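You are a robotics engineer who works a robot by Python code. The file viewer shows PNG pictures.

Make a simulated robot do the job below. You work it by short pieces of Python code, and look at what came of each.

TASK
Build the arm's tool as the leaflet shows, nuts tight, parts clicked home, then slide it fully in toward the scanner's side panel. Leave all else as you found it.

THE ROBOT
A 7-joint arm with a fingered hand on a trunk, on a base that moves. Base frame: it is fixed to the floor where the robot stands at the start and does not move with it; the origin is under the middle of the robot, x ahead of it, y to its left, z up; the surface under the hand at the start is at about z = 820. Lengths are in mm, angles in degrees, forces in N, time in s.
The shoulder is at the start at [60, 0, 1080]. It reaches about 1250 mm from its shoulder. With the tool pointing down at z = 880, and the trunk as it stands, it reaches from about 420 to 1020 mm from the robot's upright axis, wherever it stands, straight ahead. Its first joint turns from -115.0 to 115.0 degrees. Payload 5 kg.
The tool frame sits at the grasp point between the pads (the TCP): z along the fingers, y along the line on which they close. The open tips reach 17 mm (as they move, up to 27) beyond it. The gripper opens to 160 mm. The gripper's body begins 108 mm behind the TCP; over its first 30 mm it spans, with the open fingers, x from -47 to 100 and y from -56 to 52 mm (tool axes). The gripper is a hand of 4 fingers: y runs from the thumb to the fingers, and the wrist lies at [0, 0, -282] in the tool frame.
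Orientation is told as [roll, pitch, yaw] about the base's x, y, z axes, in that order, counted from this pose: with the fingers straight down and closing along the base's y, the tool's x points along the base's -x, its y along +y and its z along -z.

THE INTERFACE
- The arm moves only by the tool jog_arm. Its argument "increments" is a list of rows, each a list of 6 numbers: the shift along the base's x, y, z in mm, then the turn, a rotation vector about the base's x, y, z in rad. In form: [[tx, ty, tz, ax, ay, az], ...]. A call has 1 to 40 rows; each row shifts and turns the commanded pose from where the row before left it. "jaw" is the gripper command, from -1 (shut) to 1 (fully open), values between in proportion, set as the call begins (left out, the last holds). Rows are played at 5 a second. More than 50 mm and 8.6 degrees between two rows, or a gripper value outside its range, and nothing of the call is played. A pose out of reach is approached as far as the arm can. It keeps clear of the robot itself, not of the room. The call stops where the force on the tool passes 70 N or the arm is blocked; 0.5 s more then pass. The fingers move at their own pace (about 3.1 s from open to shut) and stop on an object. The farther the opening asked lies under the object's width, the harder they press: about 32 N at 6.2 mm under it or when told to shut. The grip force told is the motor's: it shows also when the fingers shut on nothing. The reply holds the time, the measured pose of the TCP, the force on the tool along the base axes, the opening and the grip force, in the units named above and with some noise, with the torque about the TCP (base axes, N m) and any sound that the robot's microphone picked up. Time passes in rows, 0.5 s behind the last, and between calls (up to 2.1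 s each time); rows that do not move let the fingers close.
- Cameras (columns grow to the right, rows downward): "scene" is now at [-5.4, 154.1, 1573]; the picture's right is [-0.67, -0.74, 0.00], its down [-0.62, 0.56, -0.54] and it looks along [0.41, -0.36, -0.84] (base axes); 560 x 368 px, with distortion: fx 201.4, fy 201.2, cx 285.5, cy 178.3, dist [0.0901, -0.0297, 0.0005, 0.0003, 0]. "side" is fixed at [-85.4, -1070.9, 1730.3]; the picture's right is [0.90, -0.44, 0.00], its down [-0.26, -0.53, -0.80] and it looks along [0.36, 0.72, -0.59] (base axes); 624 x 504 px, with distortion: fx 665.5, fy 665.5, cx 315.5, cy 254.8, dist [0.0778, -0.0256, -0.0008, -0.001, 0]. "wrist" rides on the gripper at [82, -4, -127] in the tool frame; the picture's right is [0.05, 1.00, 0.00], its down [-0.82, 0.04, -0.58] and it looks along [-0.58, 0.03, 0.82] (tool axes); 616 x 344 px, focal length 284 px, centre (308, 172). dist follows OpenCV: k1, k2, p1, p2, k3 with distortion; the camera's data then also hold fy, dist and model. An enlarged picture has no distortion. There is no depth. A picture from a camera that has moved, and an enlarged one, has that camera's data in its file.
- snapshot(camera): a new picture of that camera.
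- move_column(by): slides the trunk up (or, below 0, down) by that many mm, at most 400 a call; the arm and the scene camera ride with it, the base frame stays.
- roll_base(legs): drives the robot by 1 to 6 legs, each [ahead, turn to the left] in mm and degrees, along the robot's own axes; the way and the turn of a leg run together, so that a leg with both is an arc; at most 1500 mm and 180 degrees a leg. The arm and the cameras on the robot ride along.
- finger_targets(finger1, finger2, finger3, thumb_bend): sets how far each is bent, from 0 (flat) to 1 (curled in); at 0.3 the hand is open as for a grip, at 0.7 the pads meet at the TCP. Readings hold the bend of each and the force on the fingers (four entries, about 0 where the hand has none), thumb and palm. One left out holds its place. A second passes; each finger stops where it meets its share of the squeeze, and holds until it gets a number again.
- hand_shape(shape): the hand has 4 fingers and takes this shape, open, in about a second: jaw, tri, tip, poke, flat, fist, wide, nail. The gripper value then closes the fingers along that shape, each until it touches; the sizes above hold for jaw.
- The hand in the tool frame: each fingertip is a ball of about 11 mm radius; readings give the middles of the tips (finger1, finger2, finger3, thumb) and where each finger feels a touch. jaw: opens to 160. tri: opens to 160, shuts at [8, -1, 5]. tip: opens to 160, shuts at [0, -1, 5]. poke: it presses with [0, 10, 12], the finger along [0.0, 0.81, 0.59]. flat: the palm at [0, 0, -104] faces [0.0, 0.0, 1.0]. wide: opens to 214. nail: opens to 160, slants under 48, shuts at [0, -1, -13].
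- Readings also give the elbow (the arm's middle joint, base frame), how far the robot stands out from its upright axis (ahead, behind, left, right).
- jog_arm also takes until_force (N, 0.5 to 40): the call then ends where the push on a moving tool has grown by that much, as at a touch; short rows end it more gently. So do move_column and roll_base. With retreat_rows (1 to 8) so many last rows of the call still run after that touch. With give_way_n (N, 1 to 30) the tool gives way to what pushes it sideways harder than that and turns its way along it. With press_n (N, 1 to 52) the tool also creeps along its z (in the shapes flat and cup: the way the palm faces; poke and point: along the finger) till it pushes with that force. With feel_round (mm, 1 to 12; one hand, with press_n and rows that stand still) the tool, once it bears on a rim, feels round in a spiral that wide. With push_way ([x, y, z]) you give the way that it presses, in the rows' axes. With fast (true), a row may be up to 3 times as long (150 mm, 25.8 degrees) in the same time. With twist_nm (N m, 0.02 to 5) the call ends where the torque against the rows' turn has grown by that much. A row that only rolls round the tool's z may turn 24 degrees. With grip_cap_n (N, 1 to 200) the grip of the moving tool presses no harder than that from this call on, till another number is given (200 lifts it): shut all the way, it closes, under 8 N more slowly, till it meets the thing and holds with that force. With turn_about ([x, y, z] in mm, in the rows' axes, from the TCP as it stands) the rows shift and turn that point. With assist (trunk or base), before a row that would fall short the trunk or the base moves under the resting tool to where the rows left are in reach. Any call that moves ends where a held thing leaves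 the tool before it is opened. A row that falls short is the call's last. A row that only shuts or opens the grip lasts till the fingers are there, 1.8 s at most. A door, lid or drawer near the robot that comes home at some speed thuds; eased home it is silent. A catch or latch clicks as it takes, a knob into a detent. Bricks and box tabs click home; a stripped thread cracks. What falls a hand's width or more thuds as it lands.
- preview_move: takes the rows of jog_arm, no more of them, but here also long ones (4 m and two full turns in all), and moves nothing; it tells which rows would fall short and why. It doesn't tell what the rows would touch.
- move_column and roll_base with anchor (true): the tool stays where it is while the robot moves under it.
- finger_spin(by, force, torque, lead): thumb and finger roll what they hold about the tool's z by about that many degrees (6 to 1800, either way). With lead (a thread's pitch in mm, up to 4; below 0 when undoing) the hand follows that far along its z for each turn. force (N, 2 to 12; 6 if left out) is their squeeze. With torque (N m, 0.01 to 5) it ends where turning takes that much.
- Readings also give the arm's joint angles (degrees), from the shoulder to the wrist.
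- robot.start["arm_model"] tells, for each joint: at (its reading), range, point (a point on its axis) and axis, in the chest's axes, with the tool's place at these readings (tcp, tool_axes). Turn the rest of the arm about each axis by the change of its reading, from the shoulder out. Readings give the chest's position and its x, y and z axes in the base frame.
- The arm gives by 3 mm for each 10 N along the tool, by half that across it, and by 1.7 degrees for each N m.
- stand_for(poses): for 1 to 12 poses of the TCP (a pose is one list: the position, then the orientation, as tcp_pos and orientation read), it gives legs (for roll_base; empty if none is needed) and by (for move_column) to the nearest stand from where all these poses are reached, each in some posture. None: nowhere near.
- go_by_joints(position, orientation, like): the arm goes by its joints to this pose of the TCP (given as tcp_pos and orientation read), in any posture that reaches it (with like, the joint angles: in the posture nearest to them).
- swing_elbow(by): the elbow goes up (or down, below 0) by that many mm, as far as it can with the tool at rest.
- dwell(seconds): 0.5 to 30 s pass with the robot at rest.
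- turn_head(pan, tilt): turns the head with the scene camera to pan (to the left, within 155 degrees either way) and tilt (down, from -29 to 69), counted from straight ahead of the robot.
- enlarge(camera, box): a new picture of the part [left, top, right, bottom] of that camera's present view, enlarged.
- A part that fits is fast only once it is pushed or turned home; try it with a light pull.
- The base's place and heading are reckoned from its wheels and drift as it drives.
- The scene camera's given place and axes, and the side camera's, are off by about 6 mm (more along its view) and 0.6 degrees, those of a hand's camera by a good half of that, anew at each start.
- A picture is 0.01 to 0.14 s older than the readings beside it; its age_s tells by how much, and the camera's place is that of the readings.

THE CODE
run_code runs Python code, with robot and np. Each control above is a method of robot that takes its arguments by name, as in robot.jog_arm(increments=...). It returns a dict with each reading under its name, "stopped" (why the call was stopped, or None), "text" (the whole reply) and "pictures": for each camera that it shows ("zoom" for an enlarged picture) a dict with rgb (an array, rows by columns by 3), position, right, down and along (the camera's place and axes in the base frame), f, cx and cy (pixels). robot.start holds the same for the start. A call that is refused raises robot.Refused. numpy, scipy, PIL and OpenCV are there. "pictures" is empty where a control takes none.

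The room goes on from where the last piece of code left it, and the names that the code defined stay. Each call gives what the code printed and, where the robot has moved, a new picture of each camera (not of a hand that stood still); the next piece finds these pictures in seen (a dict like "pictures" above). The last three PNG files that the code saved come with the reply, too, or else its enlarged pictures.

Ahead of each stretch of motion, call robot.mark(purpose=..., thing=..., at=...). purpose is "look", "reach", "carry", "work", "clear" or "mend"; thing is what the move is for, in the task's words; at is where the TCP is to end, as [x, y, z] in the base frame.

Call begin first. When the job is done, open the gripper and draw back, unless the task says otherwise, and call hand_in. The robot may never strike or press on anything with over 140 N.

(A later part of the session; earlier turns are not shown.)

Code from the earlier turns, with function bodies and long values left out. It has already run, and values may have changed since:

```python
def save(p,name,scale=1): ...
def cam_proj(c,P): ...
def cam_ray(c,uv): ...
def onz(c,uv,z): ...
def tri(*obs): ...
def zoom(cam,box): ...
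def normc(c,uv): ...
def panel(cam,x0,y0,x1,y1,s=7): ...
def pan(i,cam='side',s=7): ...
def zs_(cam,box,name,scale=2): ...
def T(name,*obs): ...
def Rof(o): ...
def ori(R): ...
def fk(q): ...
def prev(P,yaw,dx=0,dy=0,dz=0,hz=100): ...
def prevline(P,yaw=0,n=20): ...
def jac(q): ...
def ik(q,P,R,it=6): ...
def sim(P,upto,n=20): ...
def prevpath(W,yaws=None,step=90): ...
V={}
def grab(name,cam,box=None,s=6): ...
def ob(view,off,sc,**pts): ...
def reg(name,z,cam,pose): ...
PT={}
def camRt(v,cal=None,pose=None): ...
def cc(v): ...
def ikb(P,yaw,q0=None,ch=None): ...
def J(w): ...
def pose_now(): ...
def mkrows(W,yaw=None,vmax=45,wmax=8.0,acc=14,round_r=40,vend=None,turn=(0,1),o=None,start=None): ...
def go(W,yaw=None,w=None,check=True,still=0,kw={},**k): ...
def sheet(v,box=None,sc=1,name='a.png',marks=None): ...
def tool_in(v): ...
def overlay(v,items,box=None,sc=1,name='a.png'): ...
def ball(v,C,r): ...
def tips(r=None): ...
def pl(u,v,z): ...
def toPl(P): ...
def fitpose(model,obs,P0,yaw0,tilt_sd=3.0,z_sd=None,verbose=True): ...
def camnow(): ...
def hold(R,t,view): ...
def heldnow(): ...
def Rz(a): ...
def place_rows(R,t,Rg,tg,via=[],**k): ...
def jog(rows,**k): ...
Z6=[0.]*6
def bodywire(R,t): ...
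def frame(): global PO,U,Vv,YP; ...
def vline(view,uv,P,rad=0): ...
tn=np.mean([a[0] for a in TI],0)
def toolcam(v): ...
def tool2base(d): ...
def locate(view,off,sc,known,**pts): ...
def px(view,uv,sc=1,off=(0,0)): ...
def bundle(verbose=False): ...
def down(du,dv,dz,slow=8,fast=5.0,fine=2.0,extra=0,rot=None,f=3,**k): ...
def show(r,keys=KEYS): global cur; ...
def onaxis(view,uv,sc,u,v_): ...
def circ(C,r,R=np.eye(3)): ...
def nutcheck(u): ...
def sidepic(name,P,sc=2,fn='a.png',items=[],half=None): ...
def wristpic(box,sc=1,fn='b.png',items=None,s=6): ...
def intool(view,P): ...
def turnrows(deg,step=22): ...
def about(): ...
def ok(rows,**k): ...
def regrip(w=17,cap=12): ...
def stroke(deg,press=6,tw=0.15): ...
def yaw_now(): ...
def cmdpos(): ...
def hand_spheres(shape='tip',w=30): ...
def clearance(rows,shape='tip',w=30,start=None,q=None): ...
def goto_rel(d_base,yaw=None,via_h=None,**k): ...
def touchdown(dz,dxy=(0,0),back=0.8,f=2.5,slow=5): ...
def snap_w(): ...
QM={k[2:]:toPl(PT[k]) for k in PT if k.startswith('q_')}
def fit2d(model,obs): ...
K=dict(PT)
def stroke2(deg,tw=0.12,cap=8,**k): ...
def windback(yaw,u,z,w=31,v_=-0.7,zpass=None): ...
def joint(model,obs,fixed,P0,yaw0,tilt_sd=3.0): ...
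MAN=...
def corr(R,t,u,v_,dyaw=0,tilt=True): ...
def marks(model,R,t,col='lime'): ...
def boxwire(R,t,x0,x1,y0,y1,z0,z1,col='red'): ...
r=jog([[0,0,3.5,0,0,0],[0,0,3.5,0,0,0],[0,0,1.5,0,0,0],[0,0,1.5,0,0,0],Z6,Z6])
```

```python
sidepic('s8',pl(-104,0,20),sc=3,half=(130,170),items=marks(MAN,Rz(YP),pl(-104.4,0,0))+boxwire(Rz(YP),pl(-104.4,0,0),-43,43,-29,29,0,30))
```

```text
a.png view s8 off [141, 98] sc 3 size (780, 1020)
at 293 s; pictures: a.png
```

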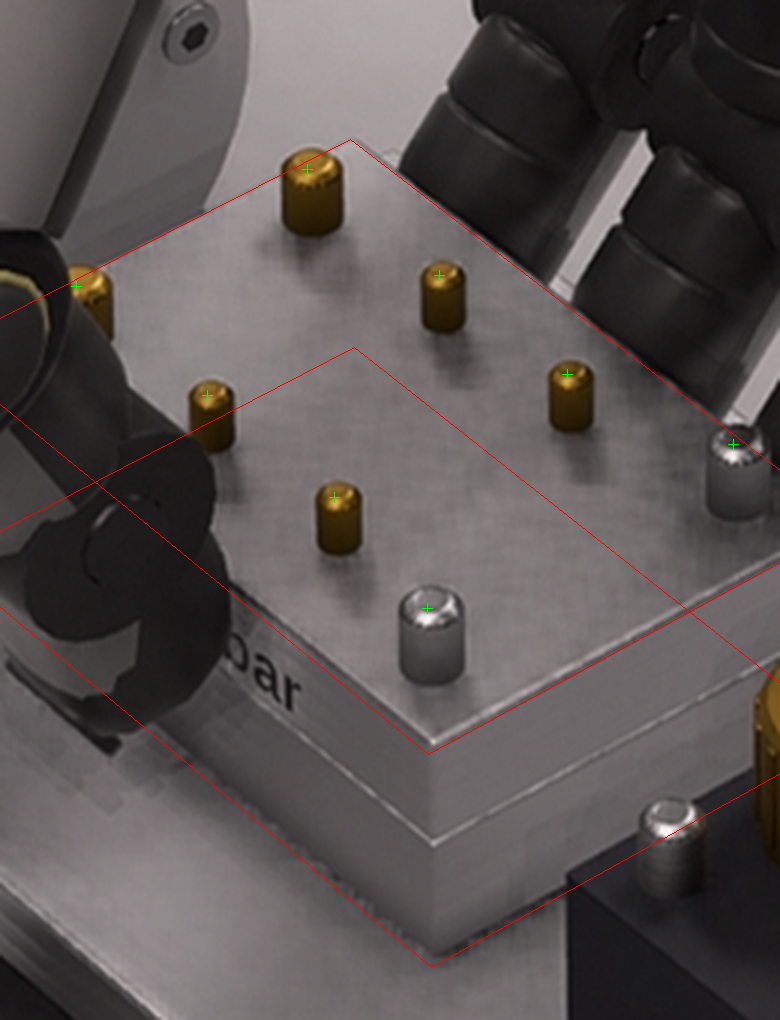

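```python
robot.mark(purpose='work',thing='air manifold (press home)',at=list(pl(-104,0,27)))
r=jog([[0,0,-1.5,0,0,0]]+[Z6]*11,press_n=44); print([k for k in r if 'sound' in k or 'hear' in k], r['text'][-120:])
```

```text
tcp_pos: [335.8, -169.4, 889.2] | orientation: [0.1, 0.2, -77.0] | force: [-0.9, 1.1, 40.7] | torque: [0.03, 0.16, -0.01] | grip_force: 32.0 | finger forces: [14.7, 13.2, 12.7, 0.1, 50.2, 0.0] | in plate [-105.5     0.17   16.22]
  extra: {'mean force': [-1.79, -0.02, 30.63], 'touch': [[29.4, 30.6, 8.3], [0.3, 28.7, 7.1], [-29.7, 29.0, 6.8], [0.0, -33.7, 7.3]]}
[] 97.8]
chest axes: [[1.0, -0.0014, 0.0012], [0.0014, 1.0, -0.0005], [-0.0012, 0.0005, 1.0]]
head pan, tilt: [-41.9, 57.0]
at 296 s; pictures: scene, wrist, side
```

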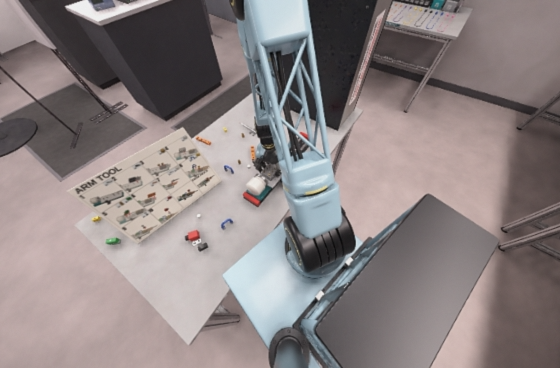

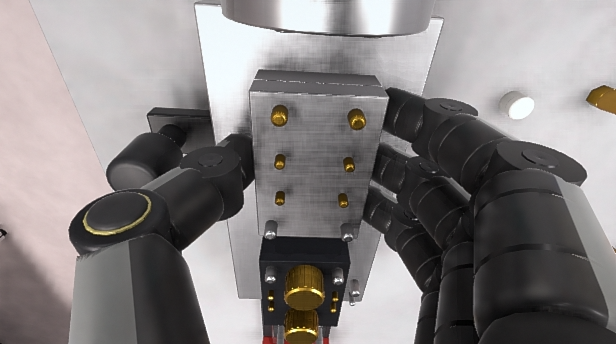

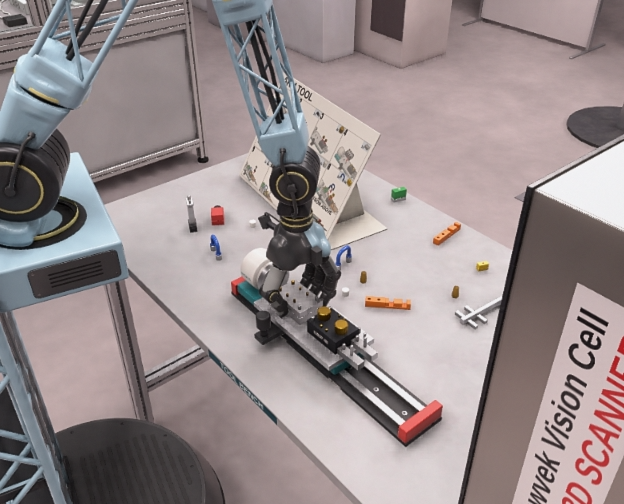

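```python
robot.mark(purpose='work',thing='air manifold (light pull to check)',at=list(pl(-104,0,20)))
r=jog([[0,0,4.5,0,0,0]]*3+[[0,0,1.7,0,0,0]]*2+[Z6,Z6])
sidepic('s8',pl(-104,0,20),sc=2,half=(130,170),items=marks(MAN,Rz(YP),pl(-104.4,0,0))+boxwire(Rz(YP),pl(-104.4,0,0),-43,43,-29,29,0,30))
```

```text
tcp_pos: [336.8, -171.0, 893.1] | orientation: [0.1, 0.3, -77.0] | force: [-0.6, 0.3, -3.3] | torque: [0.05, 0.0, 0.0] | grip_force: 31.8 | finger forces: [10.0, 10.1, 10.0, 0.0, 30.8, 0.0] | in plate [-103.71    0.78   20.12]
  extra: {'mean force': [-0.91, -0.42, -3.81], 'touch': [[30.0, 28.8, 6.1], [-0.1, 28.7, 6.1], [-30.9, 27.7, 6.1], [0.6, -29.7, 3.7]]}
a.png view s8 off [141, 98] sc 2 size (520, 680)
at 297 s; pictures: scene, wrist, side, a.png
```

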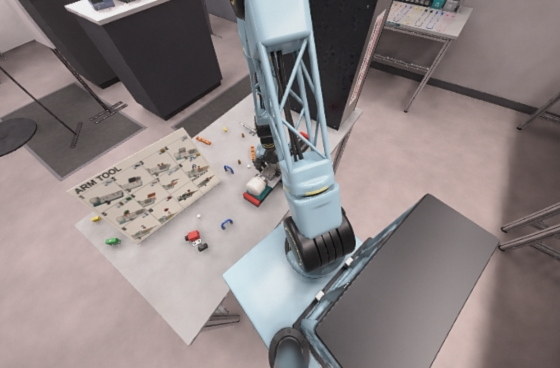

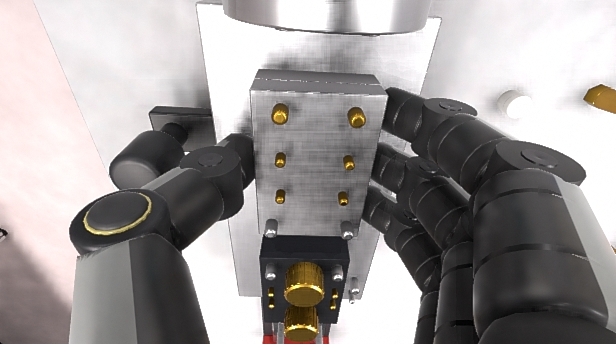

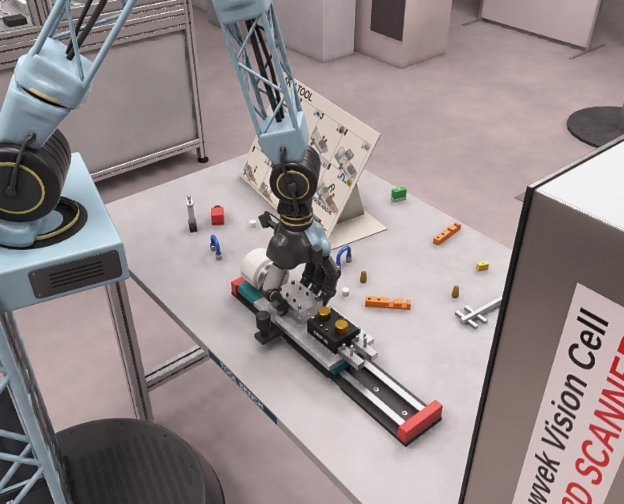

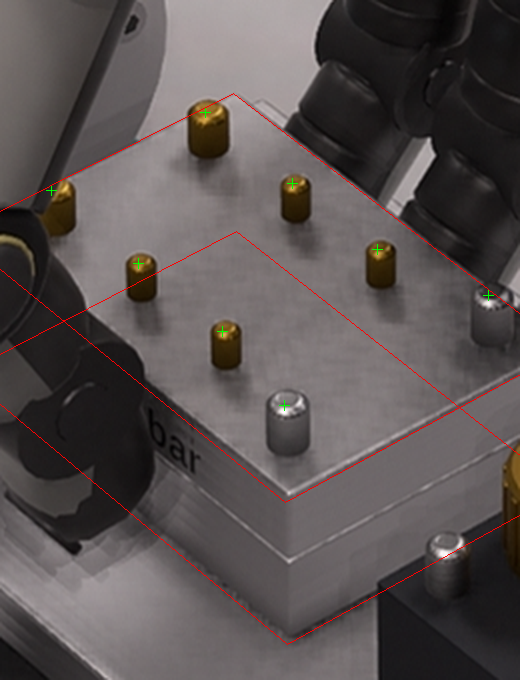

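```python
r=jog([[0,0,2,0,0,0]]*2+[[0,0,4,0,0,0]]*4,until_force=6)
if not r['stopped']:
    robot.mark(purpose='work',thing='air manifold (press home)',at=list(pl(-104,0,18)))
    r=jog([[0,0,-4,0,0,0]]*4+[[0,0,-1.5,0,0,0]]*5,until_force=6)
    r=jog([Z6]*7,press_n=24); print([k for k in r if 'sound' in k or 'hear' in k])
```

```text
tcp_pos: [336.6, -170.8, 913.2] | orientation: [0.1, 0.3, -77.0] | force: [-0.2, -0.7, -3.4] | torque: [0.0, -0.04, -0.02] | grip_force: 32.3 | finger forces: [10.2, 10.3, 10.2, 0.1, 30.5, 0.0] | in plate [-103.95    0.63   40.22]
  extra: {'touch': [[29.9, 27.8, 6.0], [0.2, 27.7, 6.2], [-30.6, 28.5, 6.3], [0.0, -29.5, 4.0]]}
tcp_pos: [336.7, -170.5, 891.6] | orientation: [0.2, 0.3, -77.0] | force: [-1.9, -0.2, -1.3] | torque: [0.04, -0.02, 0.0] | grip_force: 32.7 | finger forces: [10.2, 10.2, 10.2, 0.1, 31.4, 0.0] | in plate [-104.22    0.79   18.62]
STOPPED: stopped in row 9: the force on the tool changed by as much as was asked; the commanded pos
  extra: {'touch': [[29.1, 28.1, 6.0], [0.6, 28.5, 5.6], [-30.9, 27.8, 6.2], [0.8, -30.2, 4.0]]}
tcp_pos: [337.2, -169.8, 889.5] | orientation: [0.4, -0.1, -77.1] | force: [-1.5, 1.2, 21.4] | torque: [0.08, -0.05, 0.0] | grip_force: 32.4 | finger forces: [11.7, 11.0, 10.9, 0.1, 37.3, 0.0] | in plate [-104.79    1.44   16.52]
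  extra: {'mean force': [-1.27, 0.62, 16.67], 'touch': [[30.0, 28.1, 6.3], [-0.1, 28.3, 5.4], [-29.2, 28.4, 6.2], [-0.7, -31.1, 4.5]]}
[]
at 303 s; pictures: scene, wrist, side
```

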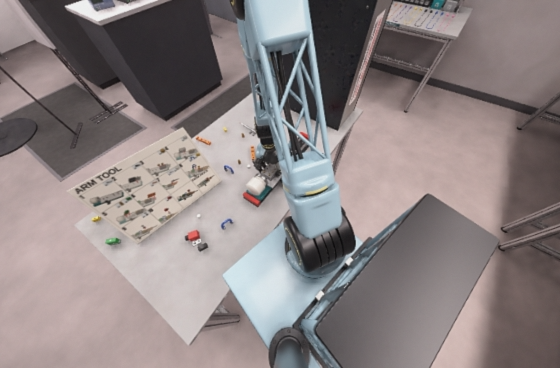

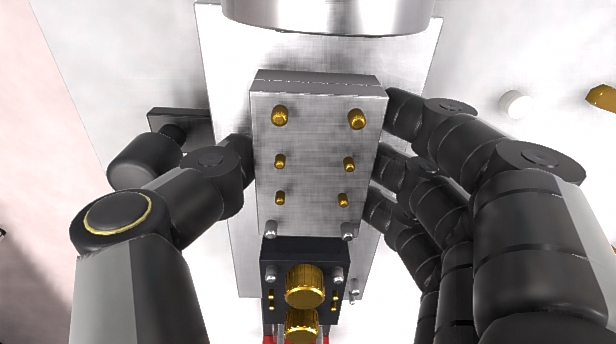

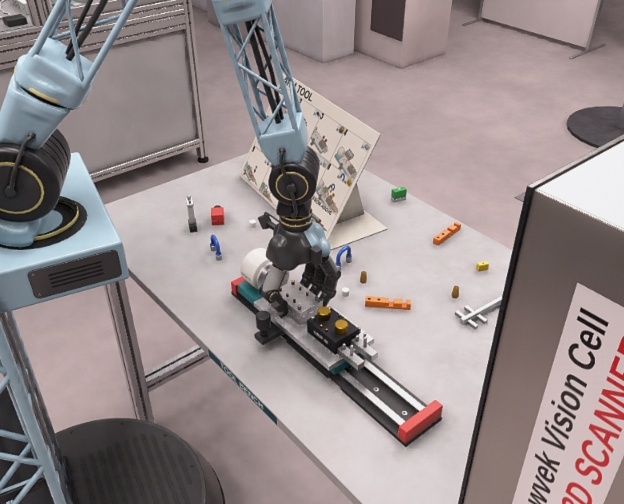

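```python
robot.mark(purpose='clear',thing='air manifold',at=list(pl(-104,0,70)))
r=jog([[0,0,3.5,0,0,0],[0,0,3.5,0,0,0]])
r=jog([Z6,[0,0,1,0,0,0],[0,0,3,0,0,0]],jaw=J(64))
s1=PT['sil1']
robot.mark(purpose='reach',thing='first silencer',at=[s1[0],s1[1],846])
W=[np.array(cur['tcp_pos'])+[0,0,65],[s1[0]+1,s1[1]-4,930]]
rows=mkrows(W,YP,round_r=40); assert clearance(rows,'tip',160)>10
r=go(W,yaw=YP,round_r=40,acc=10)
r=show(robot.hand_shape(shape='tip'))
n=wristpic([258,55,361,112],sc=1.5,fn='a.png')
sidepic('s9',pl(-104,0,20),sc=2,fn='b.png')
```

```text
tcp_pos: [336.4, -170.4, 891.4] | orientation: [0.4, -0.1, -77.0] | force: [1.3, 0.0, 2.1] | torque: [0.06, -0.13, 0.01] | grip_force: 32.4 | finger forces: [11.5, 11.1, 10.5, 0.0, 31.5, 0.0] | in plate [-104.39    0.52   18.42]
  extra: {'touch': [[30.5, 28.2, 6.6], [-0.5, 28.7, 5.9], [-30.5, 28.1, 6.5], [-0.4, -29.9, 3.5]]}
tcp_pos: [337.4, -170.1, 893.8] | orientation: [0.4, -0.1, -77.1] | force: [0.5, 0.3, -0.2] | torque: [-0.05, -0.02, 0.03] | grip_force: 0.1 | finger forces: [0.0, 0.0, 0.0, 0.0, 0.1, 0.1] | in plate [-104.45    1.57   20.82]
clear {('hand', 'leaflet'): (83, 8), ('hand', 'flange'): (46, 5)} q end [  4.  36.  -7. 112.   8.  33. -30.]
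tcp_pos: [527.6, -107.6, 929.5] | orientation: [-0.2, 0.0, -77.0] | force: [-0.2, 0.5, -0.4] | torque: [0.01, 0.03, -0.03] | grip_force: 0.1 | finger forces: [0.0, 0.0, 0.0, 0.0, 0.0, 0.0] | in plate [-122.45  200.96   56.52]
tcp_pos: [527.6, -107.9, 929.6] | orientation: [-0.1, 0.0, -77.0] | force: [0.4, 1.0, 0.2] | torque: [-0.01, 0.03, 0.0] | grip_force: 0.0 | finger forces: [0.0, 0.0, 0.1, 0.0, 0.1, 0.1] | in plate [-122.16  200.89   56.62]
a.png view w30 off [0, 0] sc 1.5 size (927, 513)
b.png view s9 off [0, 0] sc 2 size (1246, 1006)
at 309 s; pictures: scene, wrist, side, a.png, b.png
```

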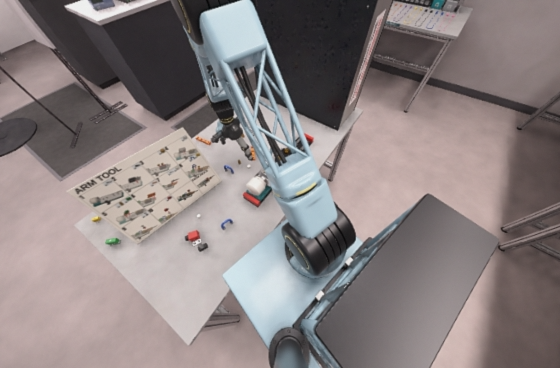

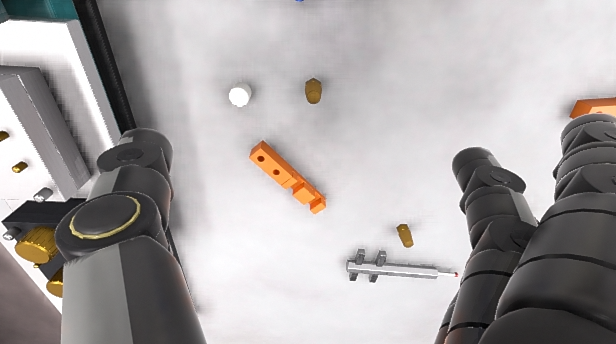

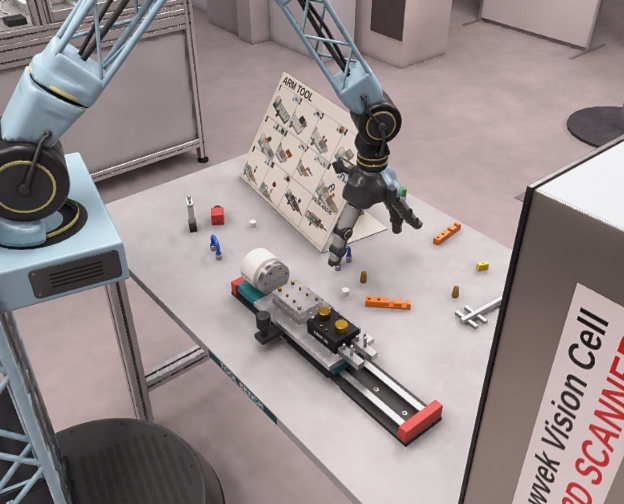

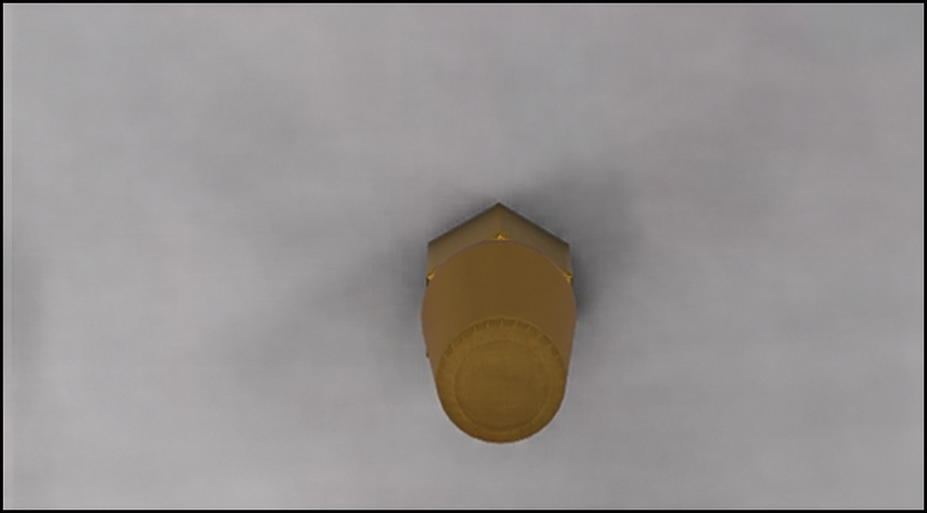

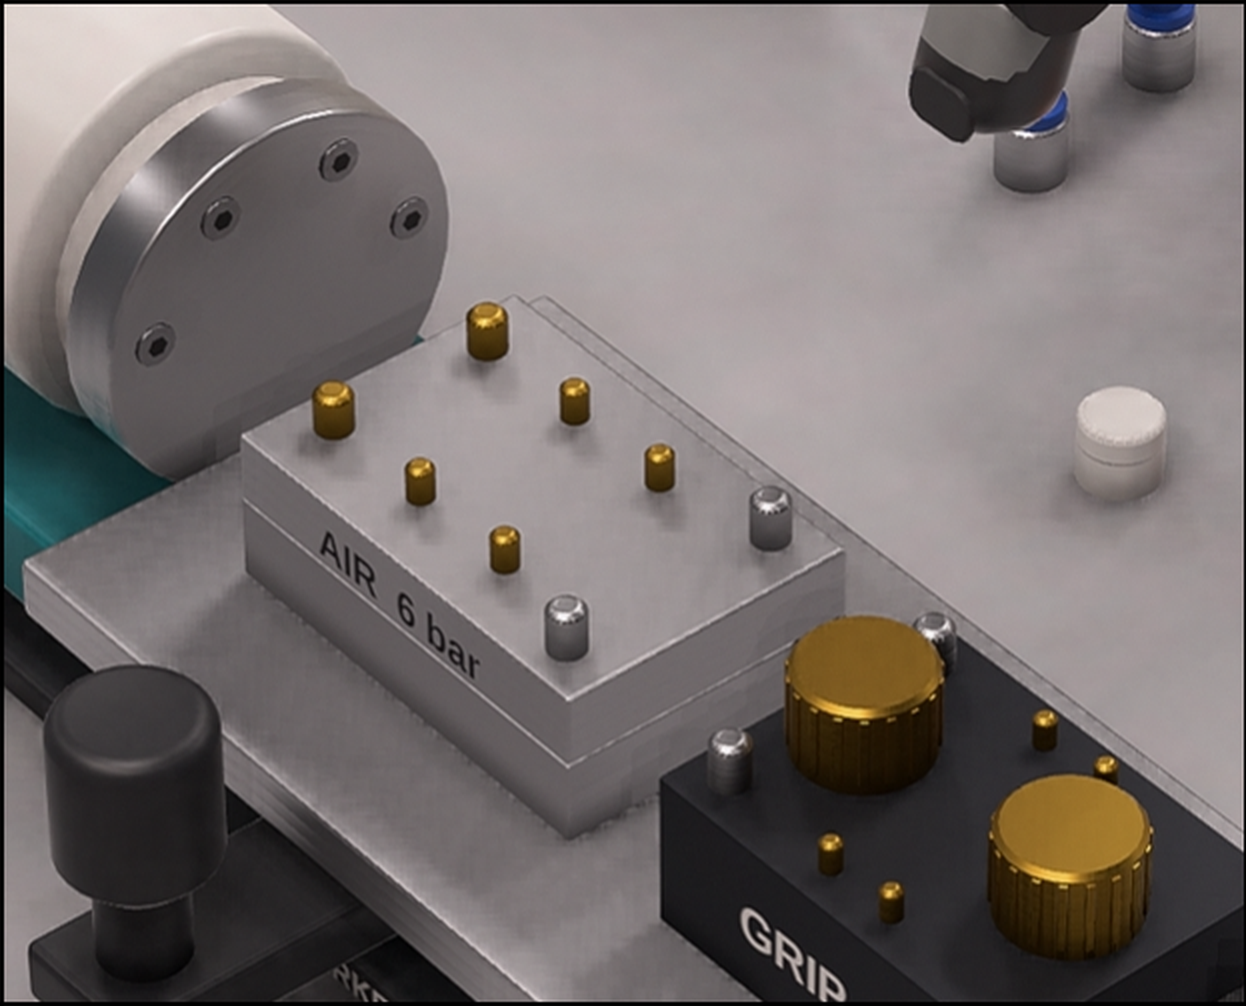

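```python
MP={k:np.array(p)+[-104.4,0,0] for k,p in MAN.items()}
B=fit2d(MP,[('s9',(0,0),2,dict(msN=(333,389),msF=(487,310),mvF1=(574,383),mvF2=(660,450),mvN1=(420,463),mvN2=(505,532),mnN=(567,604),mnF=(771,494)))])
K.update({'m_'+k:p for k,p in B.items()}); print({k:toPl(p).round(1).tolist() for k,p in B.items()})
B=fit2d(QM,[('s9',(0,0),2,dict(pN=(730,738),pF=(935,622),yN1=(831,839),yN2=(891,887),yF1=(1045,716),yF2=(1106,762),cRN=(661,777)))])
K.update({'q_'+k:p for k,p in B.items()})
def tz(view,uv,sc,zworld,off=(0,0)):
    """tool coordinates of a point seen in a wrist view, at a known height"""
    v=V[view]; ztcp=(v['tcp'][2]+(v['position']-Rof(v['ori'])@tn)[2])/2
    c=toolcam(view); Rt=Rof(v['ori']); o,d=cam_ray(c,(off[0]+uv[0]/sc,off[1]+uv[1]/sc))
    s_=(zworld-ztcp-(Rt@o)[2])/(Rt@d)[2]; return o+s_*d
t_=tz('w30',(502,384),1.5,847.3); print(t_)
d=tool2base(t_)-Rof([0,0,YP])@np.array([0,-1.2,-1.5])
r=goto_rel(d,yaw=YP,via_h=30,w=26,vmax=8,acc=4,turn=(0,.5),round_r=15,still=2)
n=wristpic([258,125,361,182],sc=1.5,fn='a.png')
```

```text
shift [ 0.45 -0.38  0.05] rms 0.36
{'msN': [-137.9, -16.5, 38.0], 'msF': [-138.0, 15.5, 38.0], 'mvN1': [-114.9, -16.5, 37.3], 'mvF1': [-115.0, 15.5, 37.3], 'mvN2': [-92.9, -16.5, 37.3], 'mvF2': [-93.0, 15.5, 37.3], 'mnN': [-70.9, -21.4, 39.1], 'mnF': [-71.0, 20.6, 39.1]}
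shift [ 0.46 -0.34  0.3 ] rms 0.36
[ 5.07  1.25 82.63]
tcp_pos: [529.1, -100.3, 845.2] | orientation: [-0.1, 0.0, -77.0] | force: [-0.1, 0.2, 0.1] | torque: [-0.01, 0.01, 0.04] | grip_force: 0.1 | finger forces: [0.1, 0.0, 0.0, 0.0, 0.0, 0.0] | in plate [-129.23  204.07  -27.78]
  extra: {'mean force': [0.13, 0.32, -0.08]}
a.png view w31 off [0, 0] sc 1.5 size (927, 513)
at 313 s; pictures: scene, wrist, side, a.png
```

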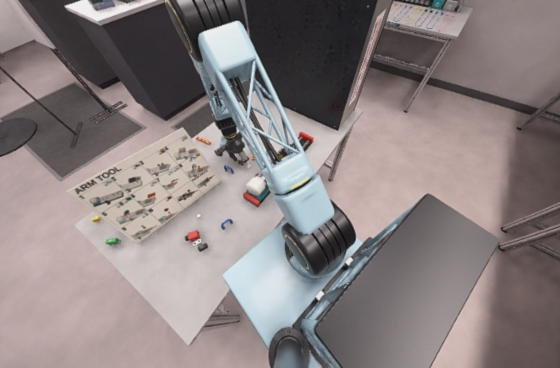

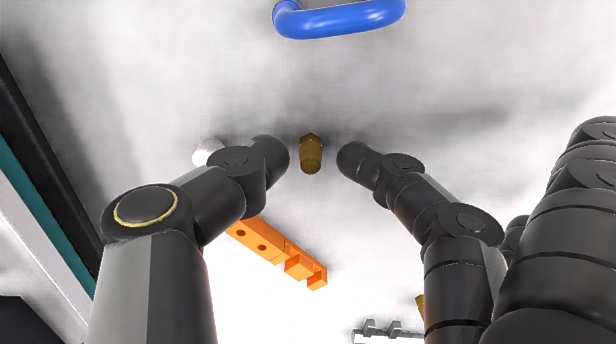

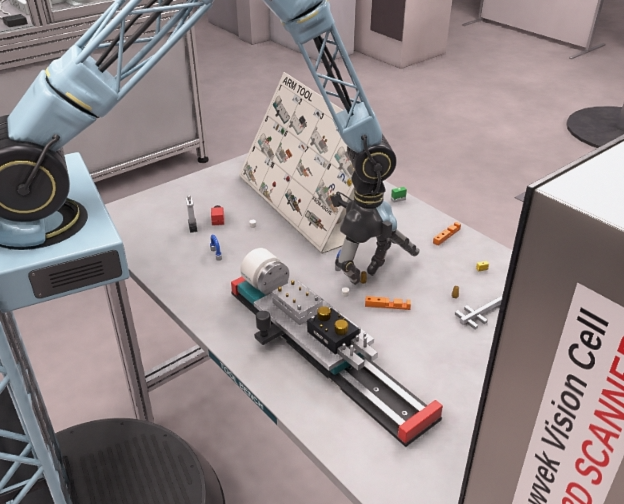

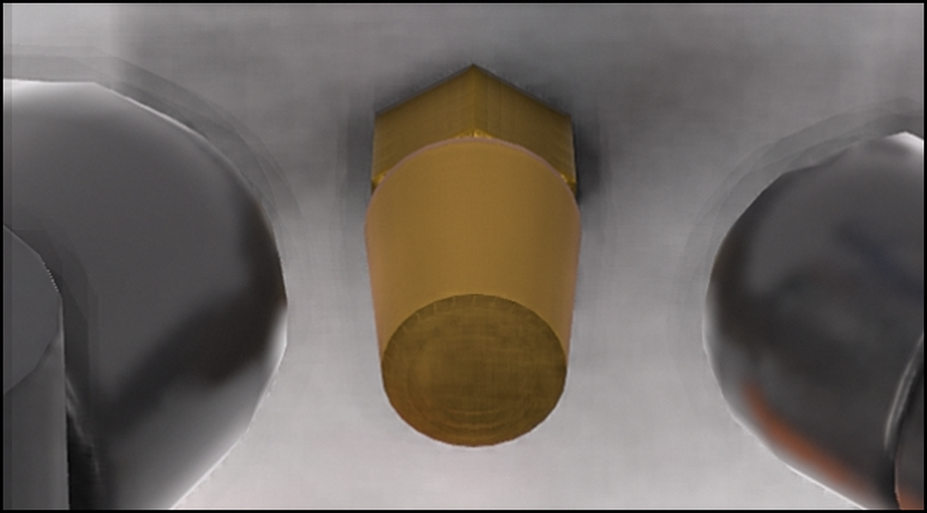

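```python
t_=tz('w31',(474,376),1.5,847.3); print(t_)
assert abs(t_[0])<2.2
r=jog([Z6],jaw=-1,grip_cap_n=14); assert r['grip_force']>8
robot.mark(purpose='carry',thing='first silencer',at=list(pl(-138,15.5,55)))
tg=pl(-138,15.5,38+22+24)-Rof([0,0,YP])@np.array([t_[0],-1.2,0])
W=[np.array(cur['tcp_pos'])+[0,0,85],pl(-138,75,100),tg]
r=go(W,yaw=YP,round_r=40,still=2,acc=9)
n=wristpic([240,100,343,200],sc=1.5,fn='a.png')
sidepic('s8',pl(-138,15.5,55),sc=3,half=(190,150),fn='b.png')
```

```text
[-0.52 -1.57 -2.22]
tcp_pos: [529.0, -100.3, 845.1] | orientation: [-0.1, 0.0, -77.0] | force: [-0.1, -1.0, 0.7] | torque: [0.01, 0.02, 0.01] | grip_force: 14.5 | finger forces: [0.0, 11.5, 0.0, 0.0, 11.6, 0.0] | in plate [-129.25  203.97  -27.88]
  extra: {'mean force': [-0.09, -0.14, -0.11], 'touch': [None, [-0.6, 4.5, 6.3], None, [-1.4, -6.7, 4.9]]}
tcp_pos: [344.6, -134.3, 956.0] | orientation: [-0.1, -0.1, -76.9] | force: [-0.4, -0.9, -1.1] | torque: [-0.02, 0.02, 0.02] | grip_force: 14.1 | finger forces: [0.1, 11.4, 0.1, 0.0, 11.5, 0.1] | in plate [-137.71   16.65   83.02]
  extra: {'mean force': [-0.35, -0.07, -0.67], 'touch': [None, [-1.3, 4.6, 6.5], None, [-1.3, -7.3, 4.5]]}
a.png view w32 off [0, 0] sc 1.5 size (927, 900)
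b.png view s8 off [82, 115] sc 3 size (1140, 900)
at 317 s; pictures: scene, wrist, side, a.png, b.png
```

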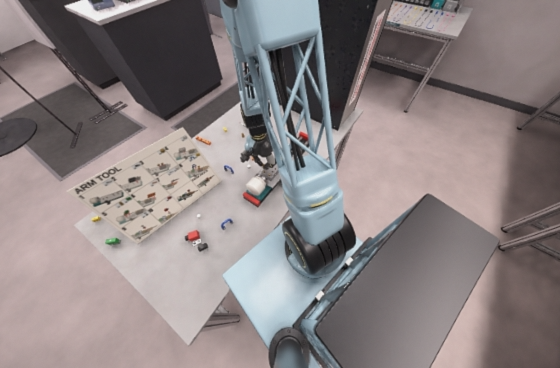

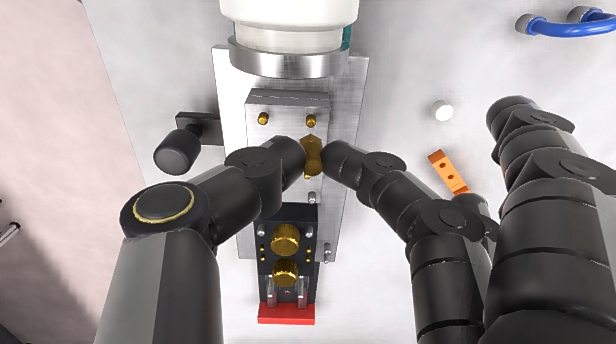

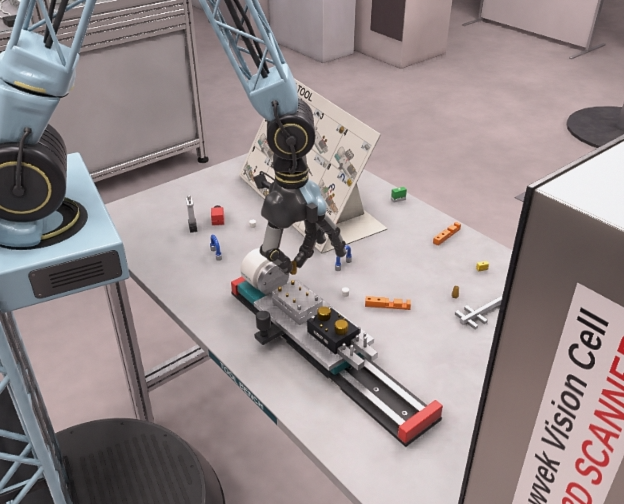

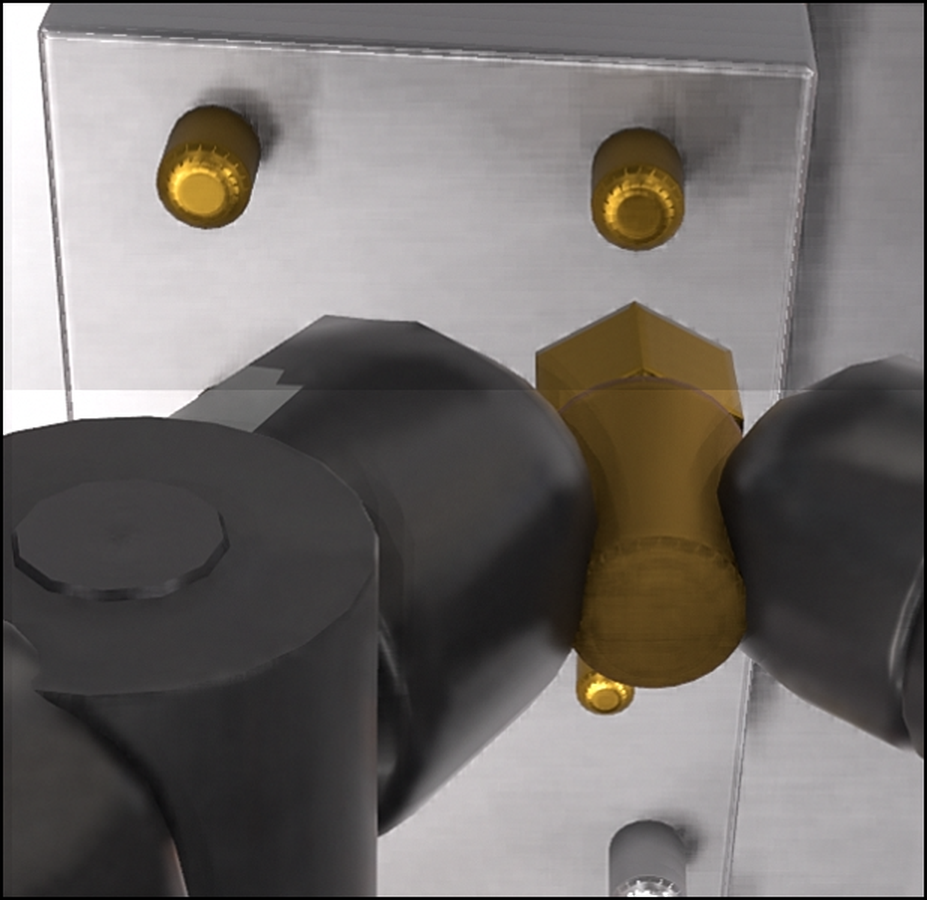

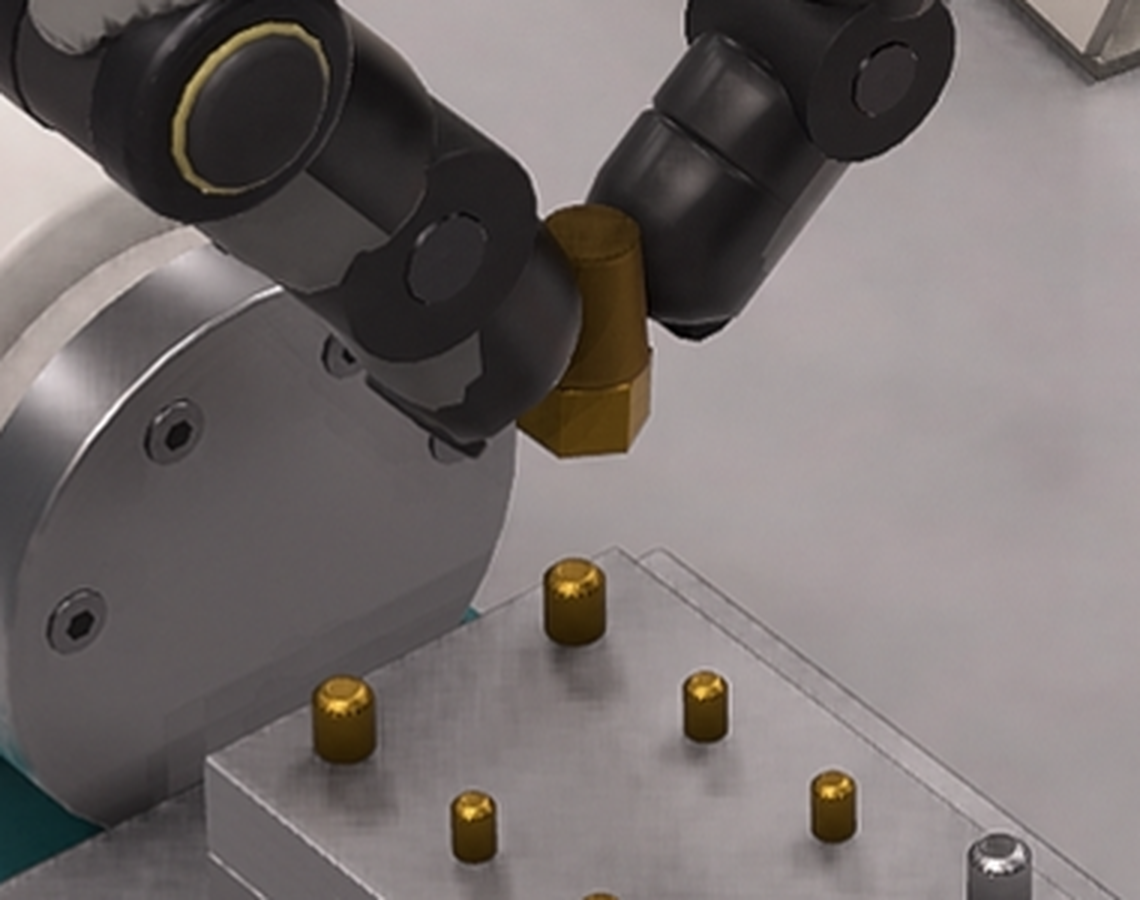

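```python
SIL={'top':(0,0,26)}
for a in range(0,360,60): SIL['b%d'%a]=(7.5*np.cos(np.radians(a)),7.5*np.sin(np.radians(a)),0); SIL['h%d'%a]=(7.5*np.cos(np.radians(a)),7.5*np.sin(np.radians(a)),9)
Rs,ts=joint(SIL,[('w32',(0,0),1.5,dict(top=(663,618),b180=(635,302),b240=(537,352),b120=(730,350),h180=(642,372))),('s8',(82,115),3,dict(top=(593,231),b300=(561,458),b0=(627,453),h300=(561,392),h0=(629,386)))],
 [('w32',(0,0),1.5,dict(m_msN=(200,192),m_msF=(638,216),m_mvF2=(605,699)))],pl(-138,16,59),YP,tilt_sd=5)
a=toPl(K['m_msF']); print(a)
```

```text
in plate [-135.24   15.11   60.68] dyaw 1.76 tilt [-0.98  3.49] sd [0.11 0.17 0.14 0.56 0.37 0.76] cam [0.25 0.51 0.02]
 res {'s8:top': [-0.7, -1.7]}
[-137.96   15.5    38.  ]
at 317 s; pictures: none, as the robot has not moved
```

```python
def sounds(r): return [l for l in r['text'].split('\n') if any(w in l.lower() for w in ('sound','click','heard','thud','crack'))]
du,dv,rv,ab=corr(Rs,ts,a[0],a[1],dyaw=1.76); print(du,dv,np.degrees(rv))
z0=cur['tcp_pos'][2]
r=down(du,dv,22.7,slow=3,extra=10,f=4,fine=1.5,rot=rv*0.8,turn_about=ab); print(sounds(r),'bottom',60.68-(z0-cur['tcp_pos'][2]))
sidepic('s8',pl(-138,15.5,45),sc=3,half=(130,110),fn='a.png',items=[([K['m_msF']+[0,0,z] for z in (-8,18)],'lime'),(circ(K['m_msF']+[0,0,-8],7.5),'red')])
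```

```text
-2.7232406907594395 0.3894325967346557 [ 0.98 -3.49 -0.03]
tcp_pos: [342.7, -132.2, 926.9] | orientation: [2.9, 0.1, -76.9] | force: [1.3, 0.3, 0.9] | torque: [-0.01, -0.03, -0.01] | grip_force: 14.0 | finger forces: [0.0, 12.4, 0.0, 0.0, 12.3, 0.0] | in plate [-140.18   15.28   53.92]
STOPPED: stopped in row 13: the force on the tool changed by as much as was asked; the commanded po
  extra: {'touch': [None, [-1.2, 5.2, 5.9], None, [-0.6, -6.6, 5.0]], 'heard': 'snap'}
['heard: snap'] bottom 31.579999999999977
a.png view s8 off [142, 155] sc 3 size (780, 660)
at 320 s; pictures: scene, wrist, side, a.png
```

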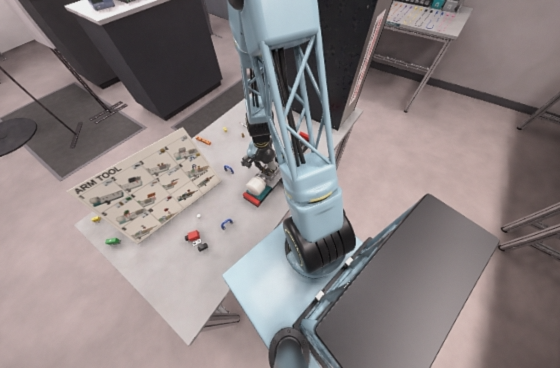

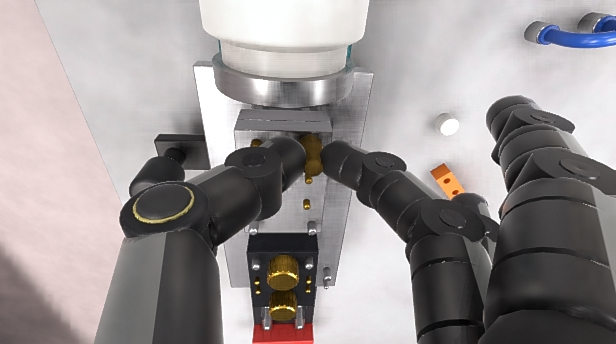

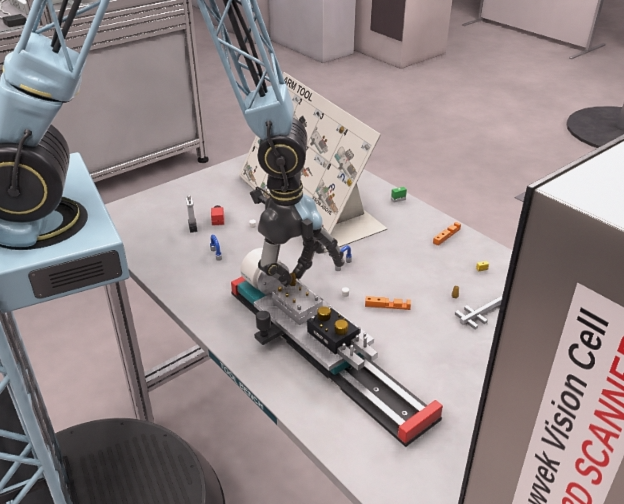

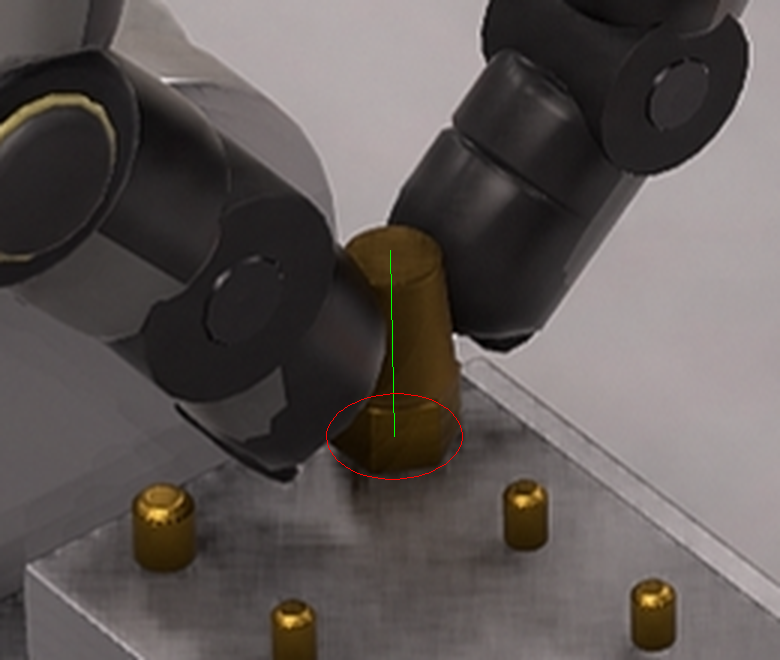

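```python
def presspull(press=2.5,pull=1.4,thing=''):
    F=cur['force'][2]*0.3
    r=jog([[0,0,-press/2,0,0,0]]*2+[Z6,[0,0,(press+F+pull)*.6,0,0,0],[0,0,(press+F+pull)*.4,0,0,0],Z6,Z6,Z6]); print(sounds(r)); return r
robot.mark(purpose='work',thing='first silencer (press home, light pull)',at=list(cur['tcp_pos']))
r=presspull()
sidepic('s8',pl(-138,15.5,45),sc=3,half=(130,110),fn='a.png',items=[([K['m_msF']+[0,0,z] for z in (-8,18)],'lime'),(circ(K['m_msF']+[0,0,-8],7.5),'red')])
```

```text
tcp_pos: [342.8, -132.3, 927.2] | orientation: [2.9, 0.1, -76.9] | force: [0.0, -0.4, -2.8] | torque: [-0.04, 0.0, -0.04] | grip_force: 14.4 | finger forces: [0.0, 12.1, 0.0, 0.1, 12.2, 0.1] | in plate [-140.06   15.35   54.22]
  extra: {'mean force': [-0.14, -0.16, -2.38], 'touch': [None, [-0.6, 4.5, 5.7], None, [-1.3, -7.0, 5.4]]}
[]
a.png view s8 off [142, 155] sc 3 size (780, 660)
at 322 s; pictures: scene, wrist, side, a.png
```

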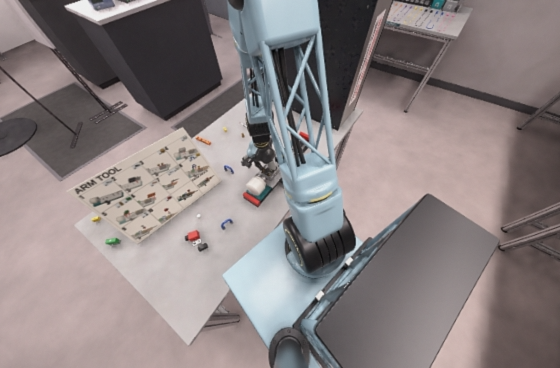

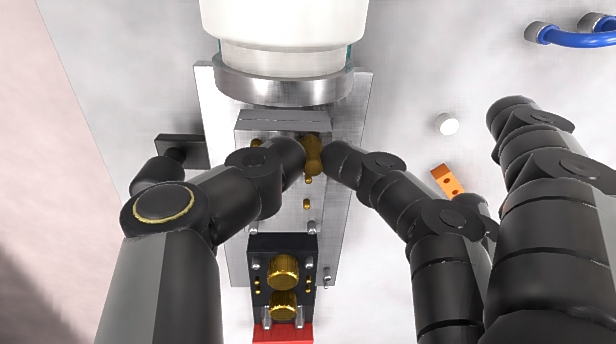

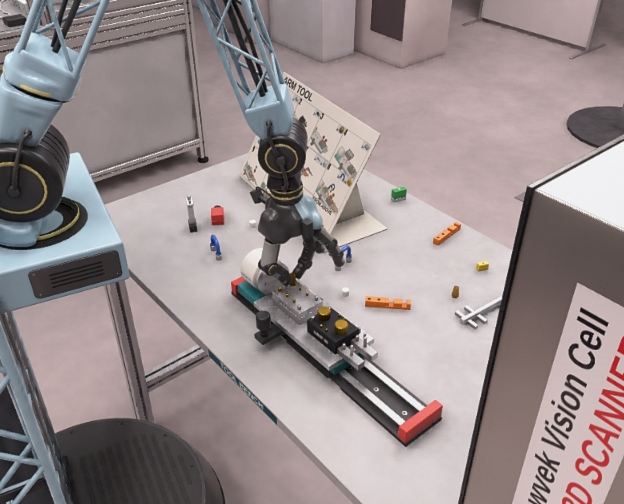

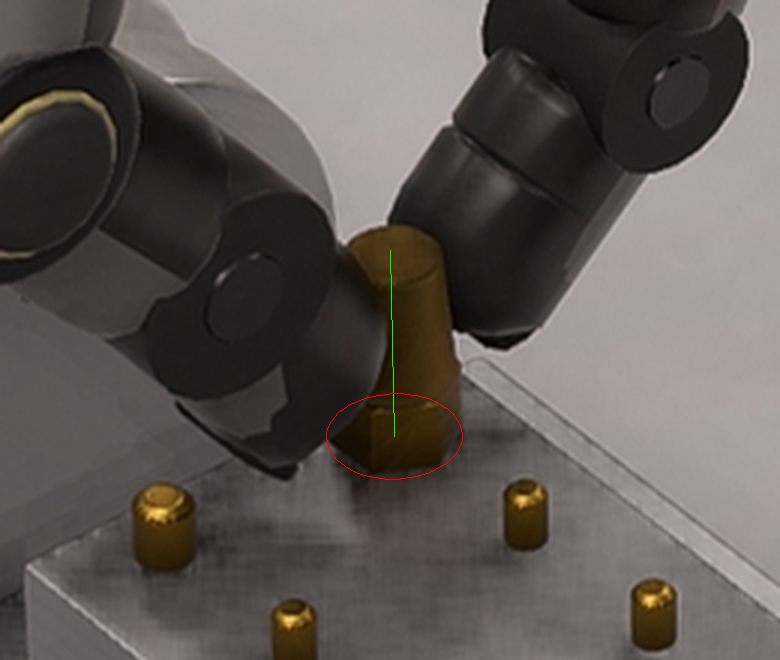

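```python
c=cc('s1'); q4=[onz(c,(a/1.2,b/1.2),852) for a,b in [(478,104),(570,85),(586,98),(496,118)]]; print(np.array(q4))
g1=np.mean(q4,0); ax=(q4[1]-q4[0])+(q4[2]-q4[3]); yg=np.degrees(np.arctan2(ax[1],ax[0])); print(g1,yg)
W=[np.array(cur['tcp_pos'])+[3,0,50],[740,-120,975],[800,40,950],[g1[0]+6,g1[1],925]]
rows=mkrows(W,yg,round_r=70,turn=(.55,.98)); c1=clearance(rows,'tip',40)
c2=clearance(rows+mkrows([[g1[0],g1[1],848]],None,start=W[-1]),'tip',40)
assert min(c1,c2)>15
robot.mark(purpose='clear',thing='first silencer',at=list(W[0]))
r=jog([[0,0,-0.8,0,0,0],Z6],jaw=J(24))
robot.mark(purpose='reach',thing='first green valve',at=[g1[0],g1[1],848])
r=go(W,yaw=yg,round_r=70,turn=(.55,.98),still=1); print(cur['joint angles'])
n=wristpic([258,55,361,140],sc=1.5,fn='a.png')
```

```text
[[763.55 160.33 852.  ]
 [800.43 156.85 852.  ]
 [800.57 146.56 852.  ]
 [764.11 149.19 852.  ]]
[782.16 153.23 852.  ] -4.760024543454237
clear {('hand', 'leaflet'): (35, 19), ('hand', 'gusset'): (67, 21), ('hand', 'flange'): (22, 0), ('arm', 'leaflet'): (118, 21)} q end [ -6.  61.   9.  61.  -9.  59. -71.]
clear {('hand', 'leaflet'): (35, 19), ('hand', 'gusset'): (41, 26), ('hand', 'flange'): (22, 0), ('arm', 'leaflet'): (58, 26), ('arm', 'gusset'): (118, 26)} q end [ -6.  65.   8.  61.  -9.  54. -70.]
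tcp_pos: [343.1, -132.5, 929.1] | orientation: [2.9, 0.1, -76.9] | force: [-0.2, -0.8, 0.6] | torque: [-0.02, 0.02, 0.0] | grip_force: 0.1 | finger forces: [0.0, 0.0, 0.0, 0.0, 0.0, 0.1] | in plate [-139.8    15.6    56.12]
tcp_pos: [788.1, 153.6, 922.9] | orientation: [-0.3, 0.0, -5.1] | force: [-0.4, -0.4, 0.1] | torque: [-0.01, 0.03, 0.01] | grip_force: 0.1 | finger forces: [0.0, 0.1, 0.0, 0.0, 0.0, 0.0] | in plate [-318.18  513.66   49.92]
[-5.8, 60.9, 9.4, 60.4, -9.9, 59.4, -69.5]
a.png view w33 off [0, 0] sc 1.5 size (927, 765)
at 329 s; pictures: scene, wrist, side, a.png
```

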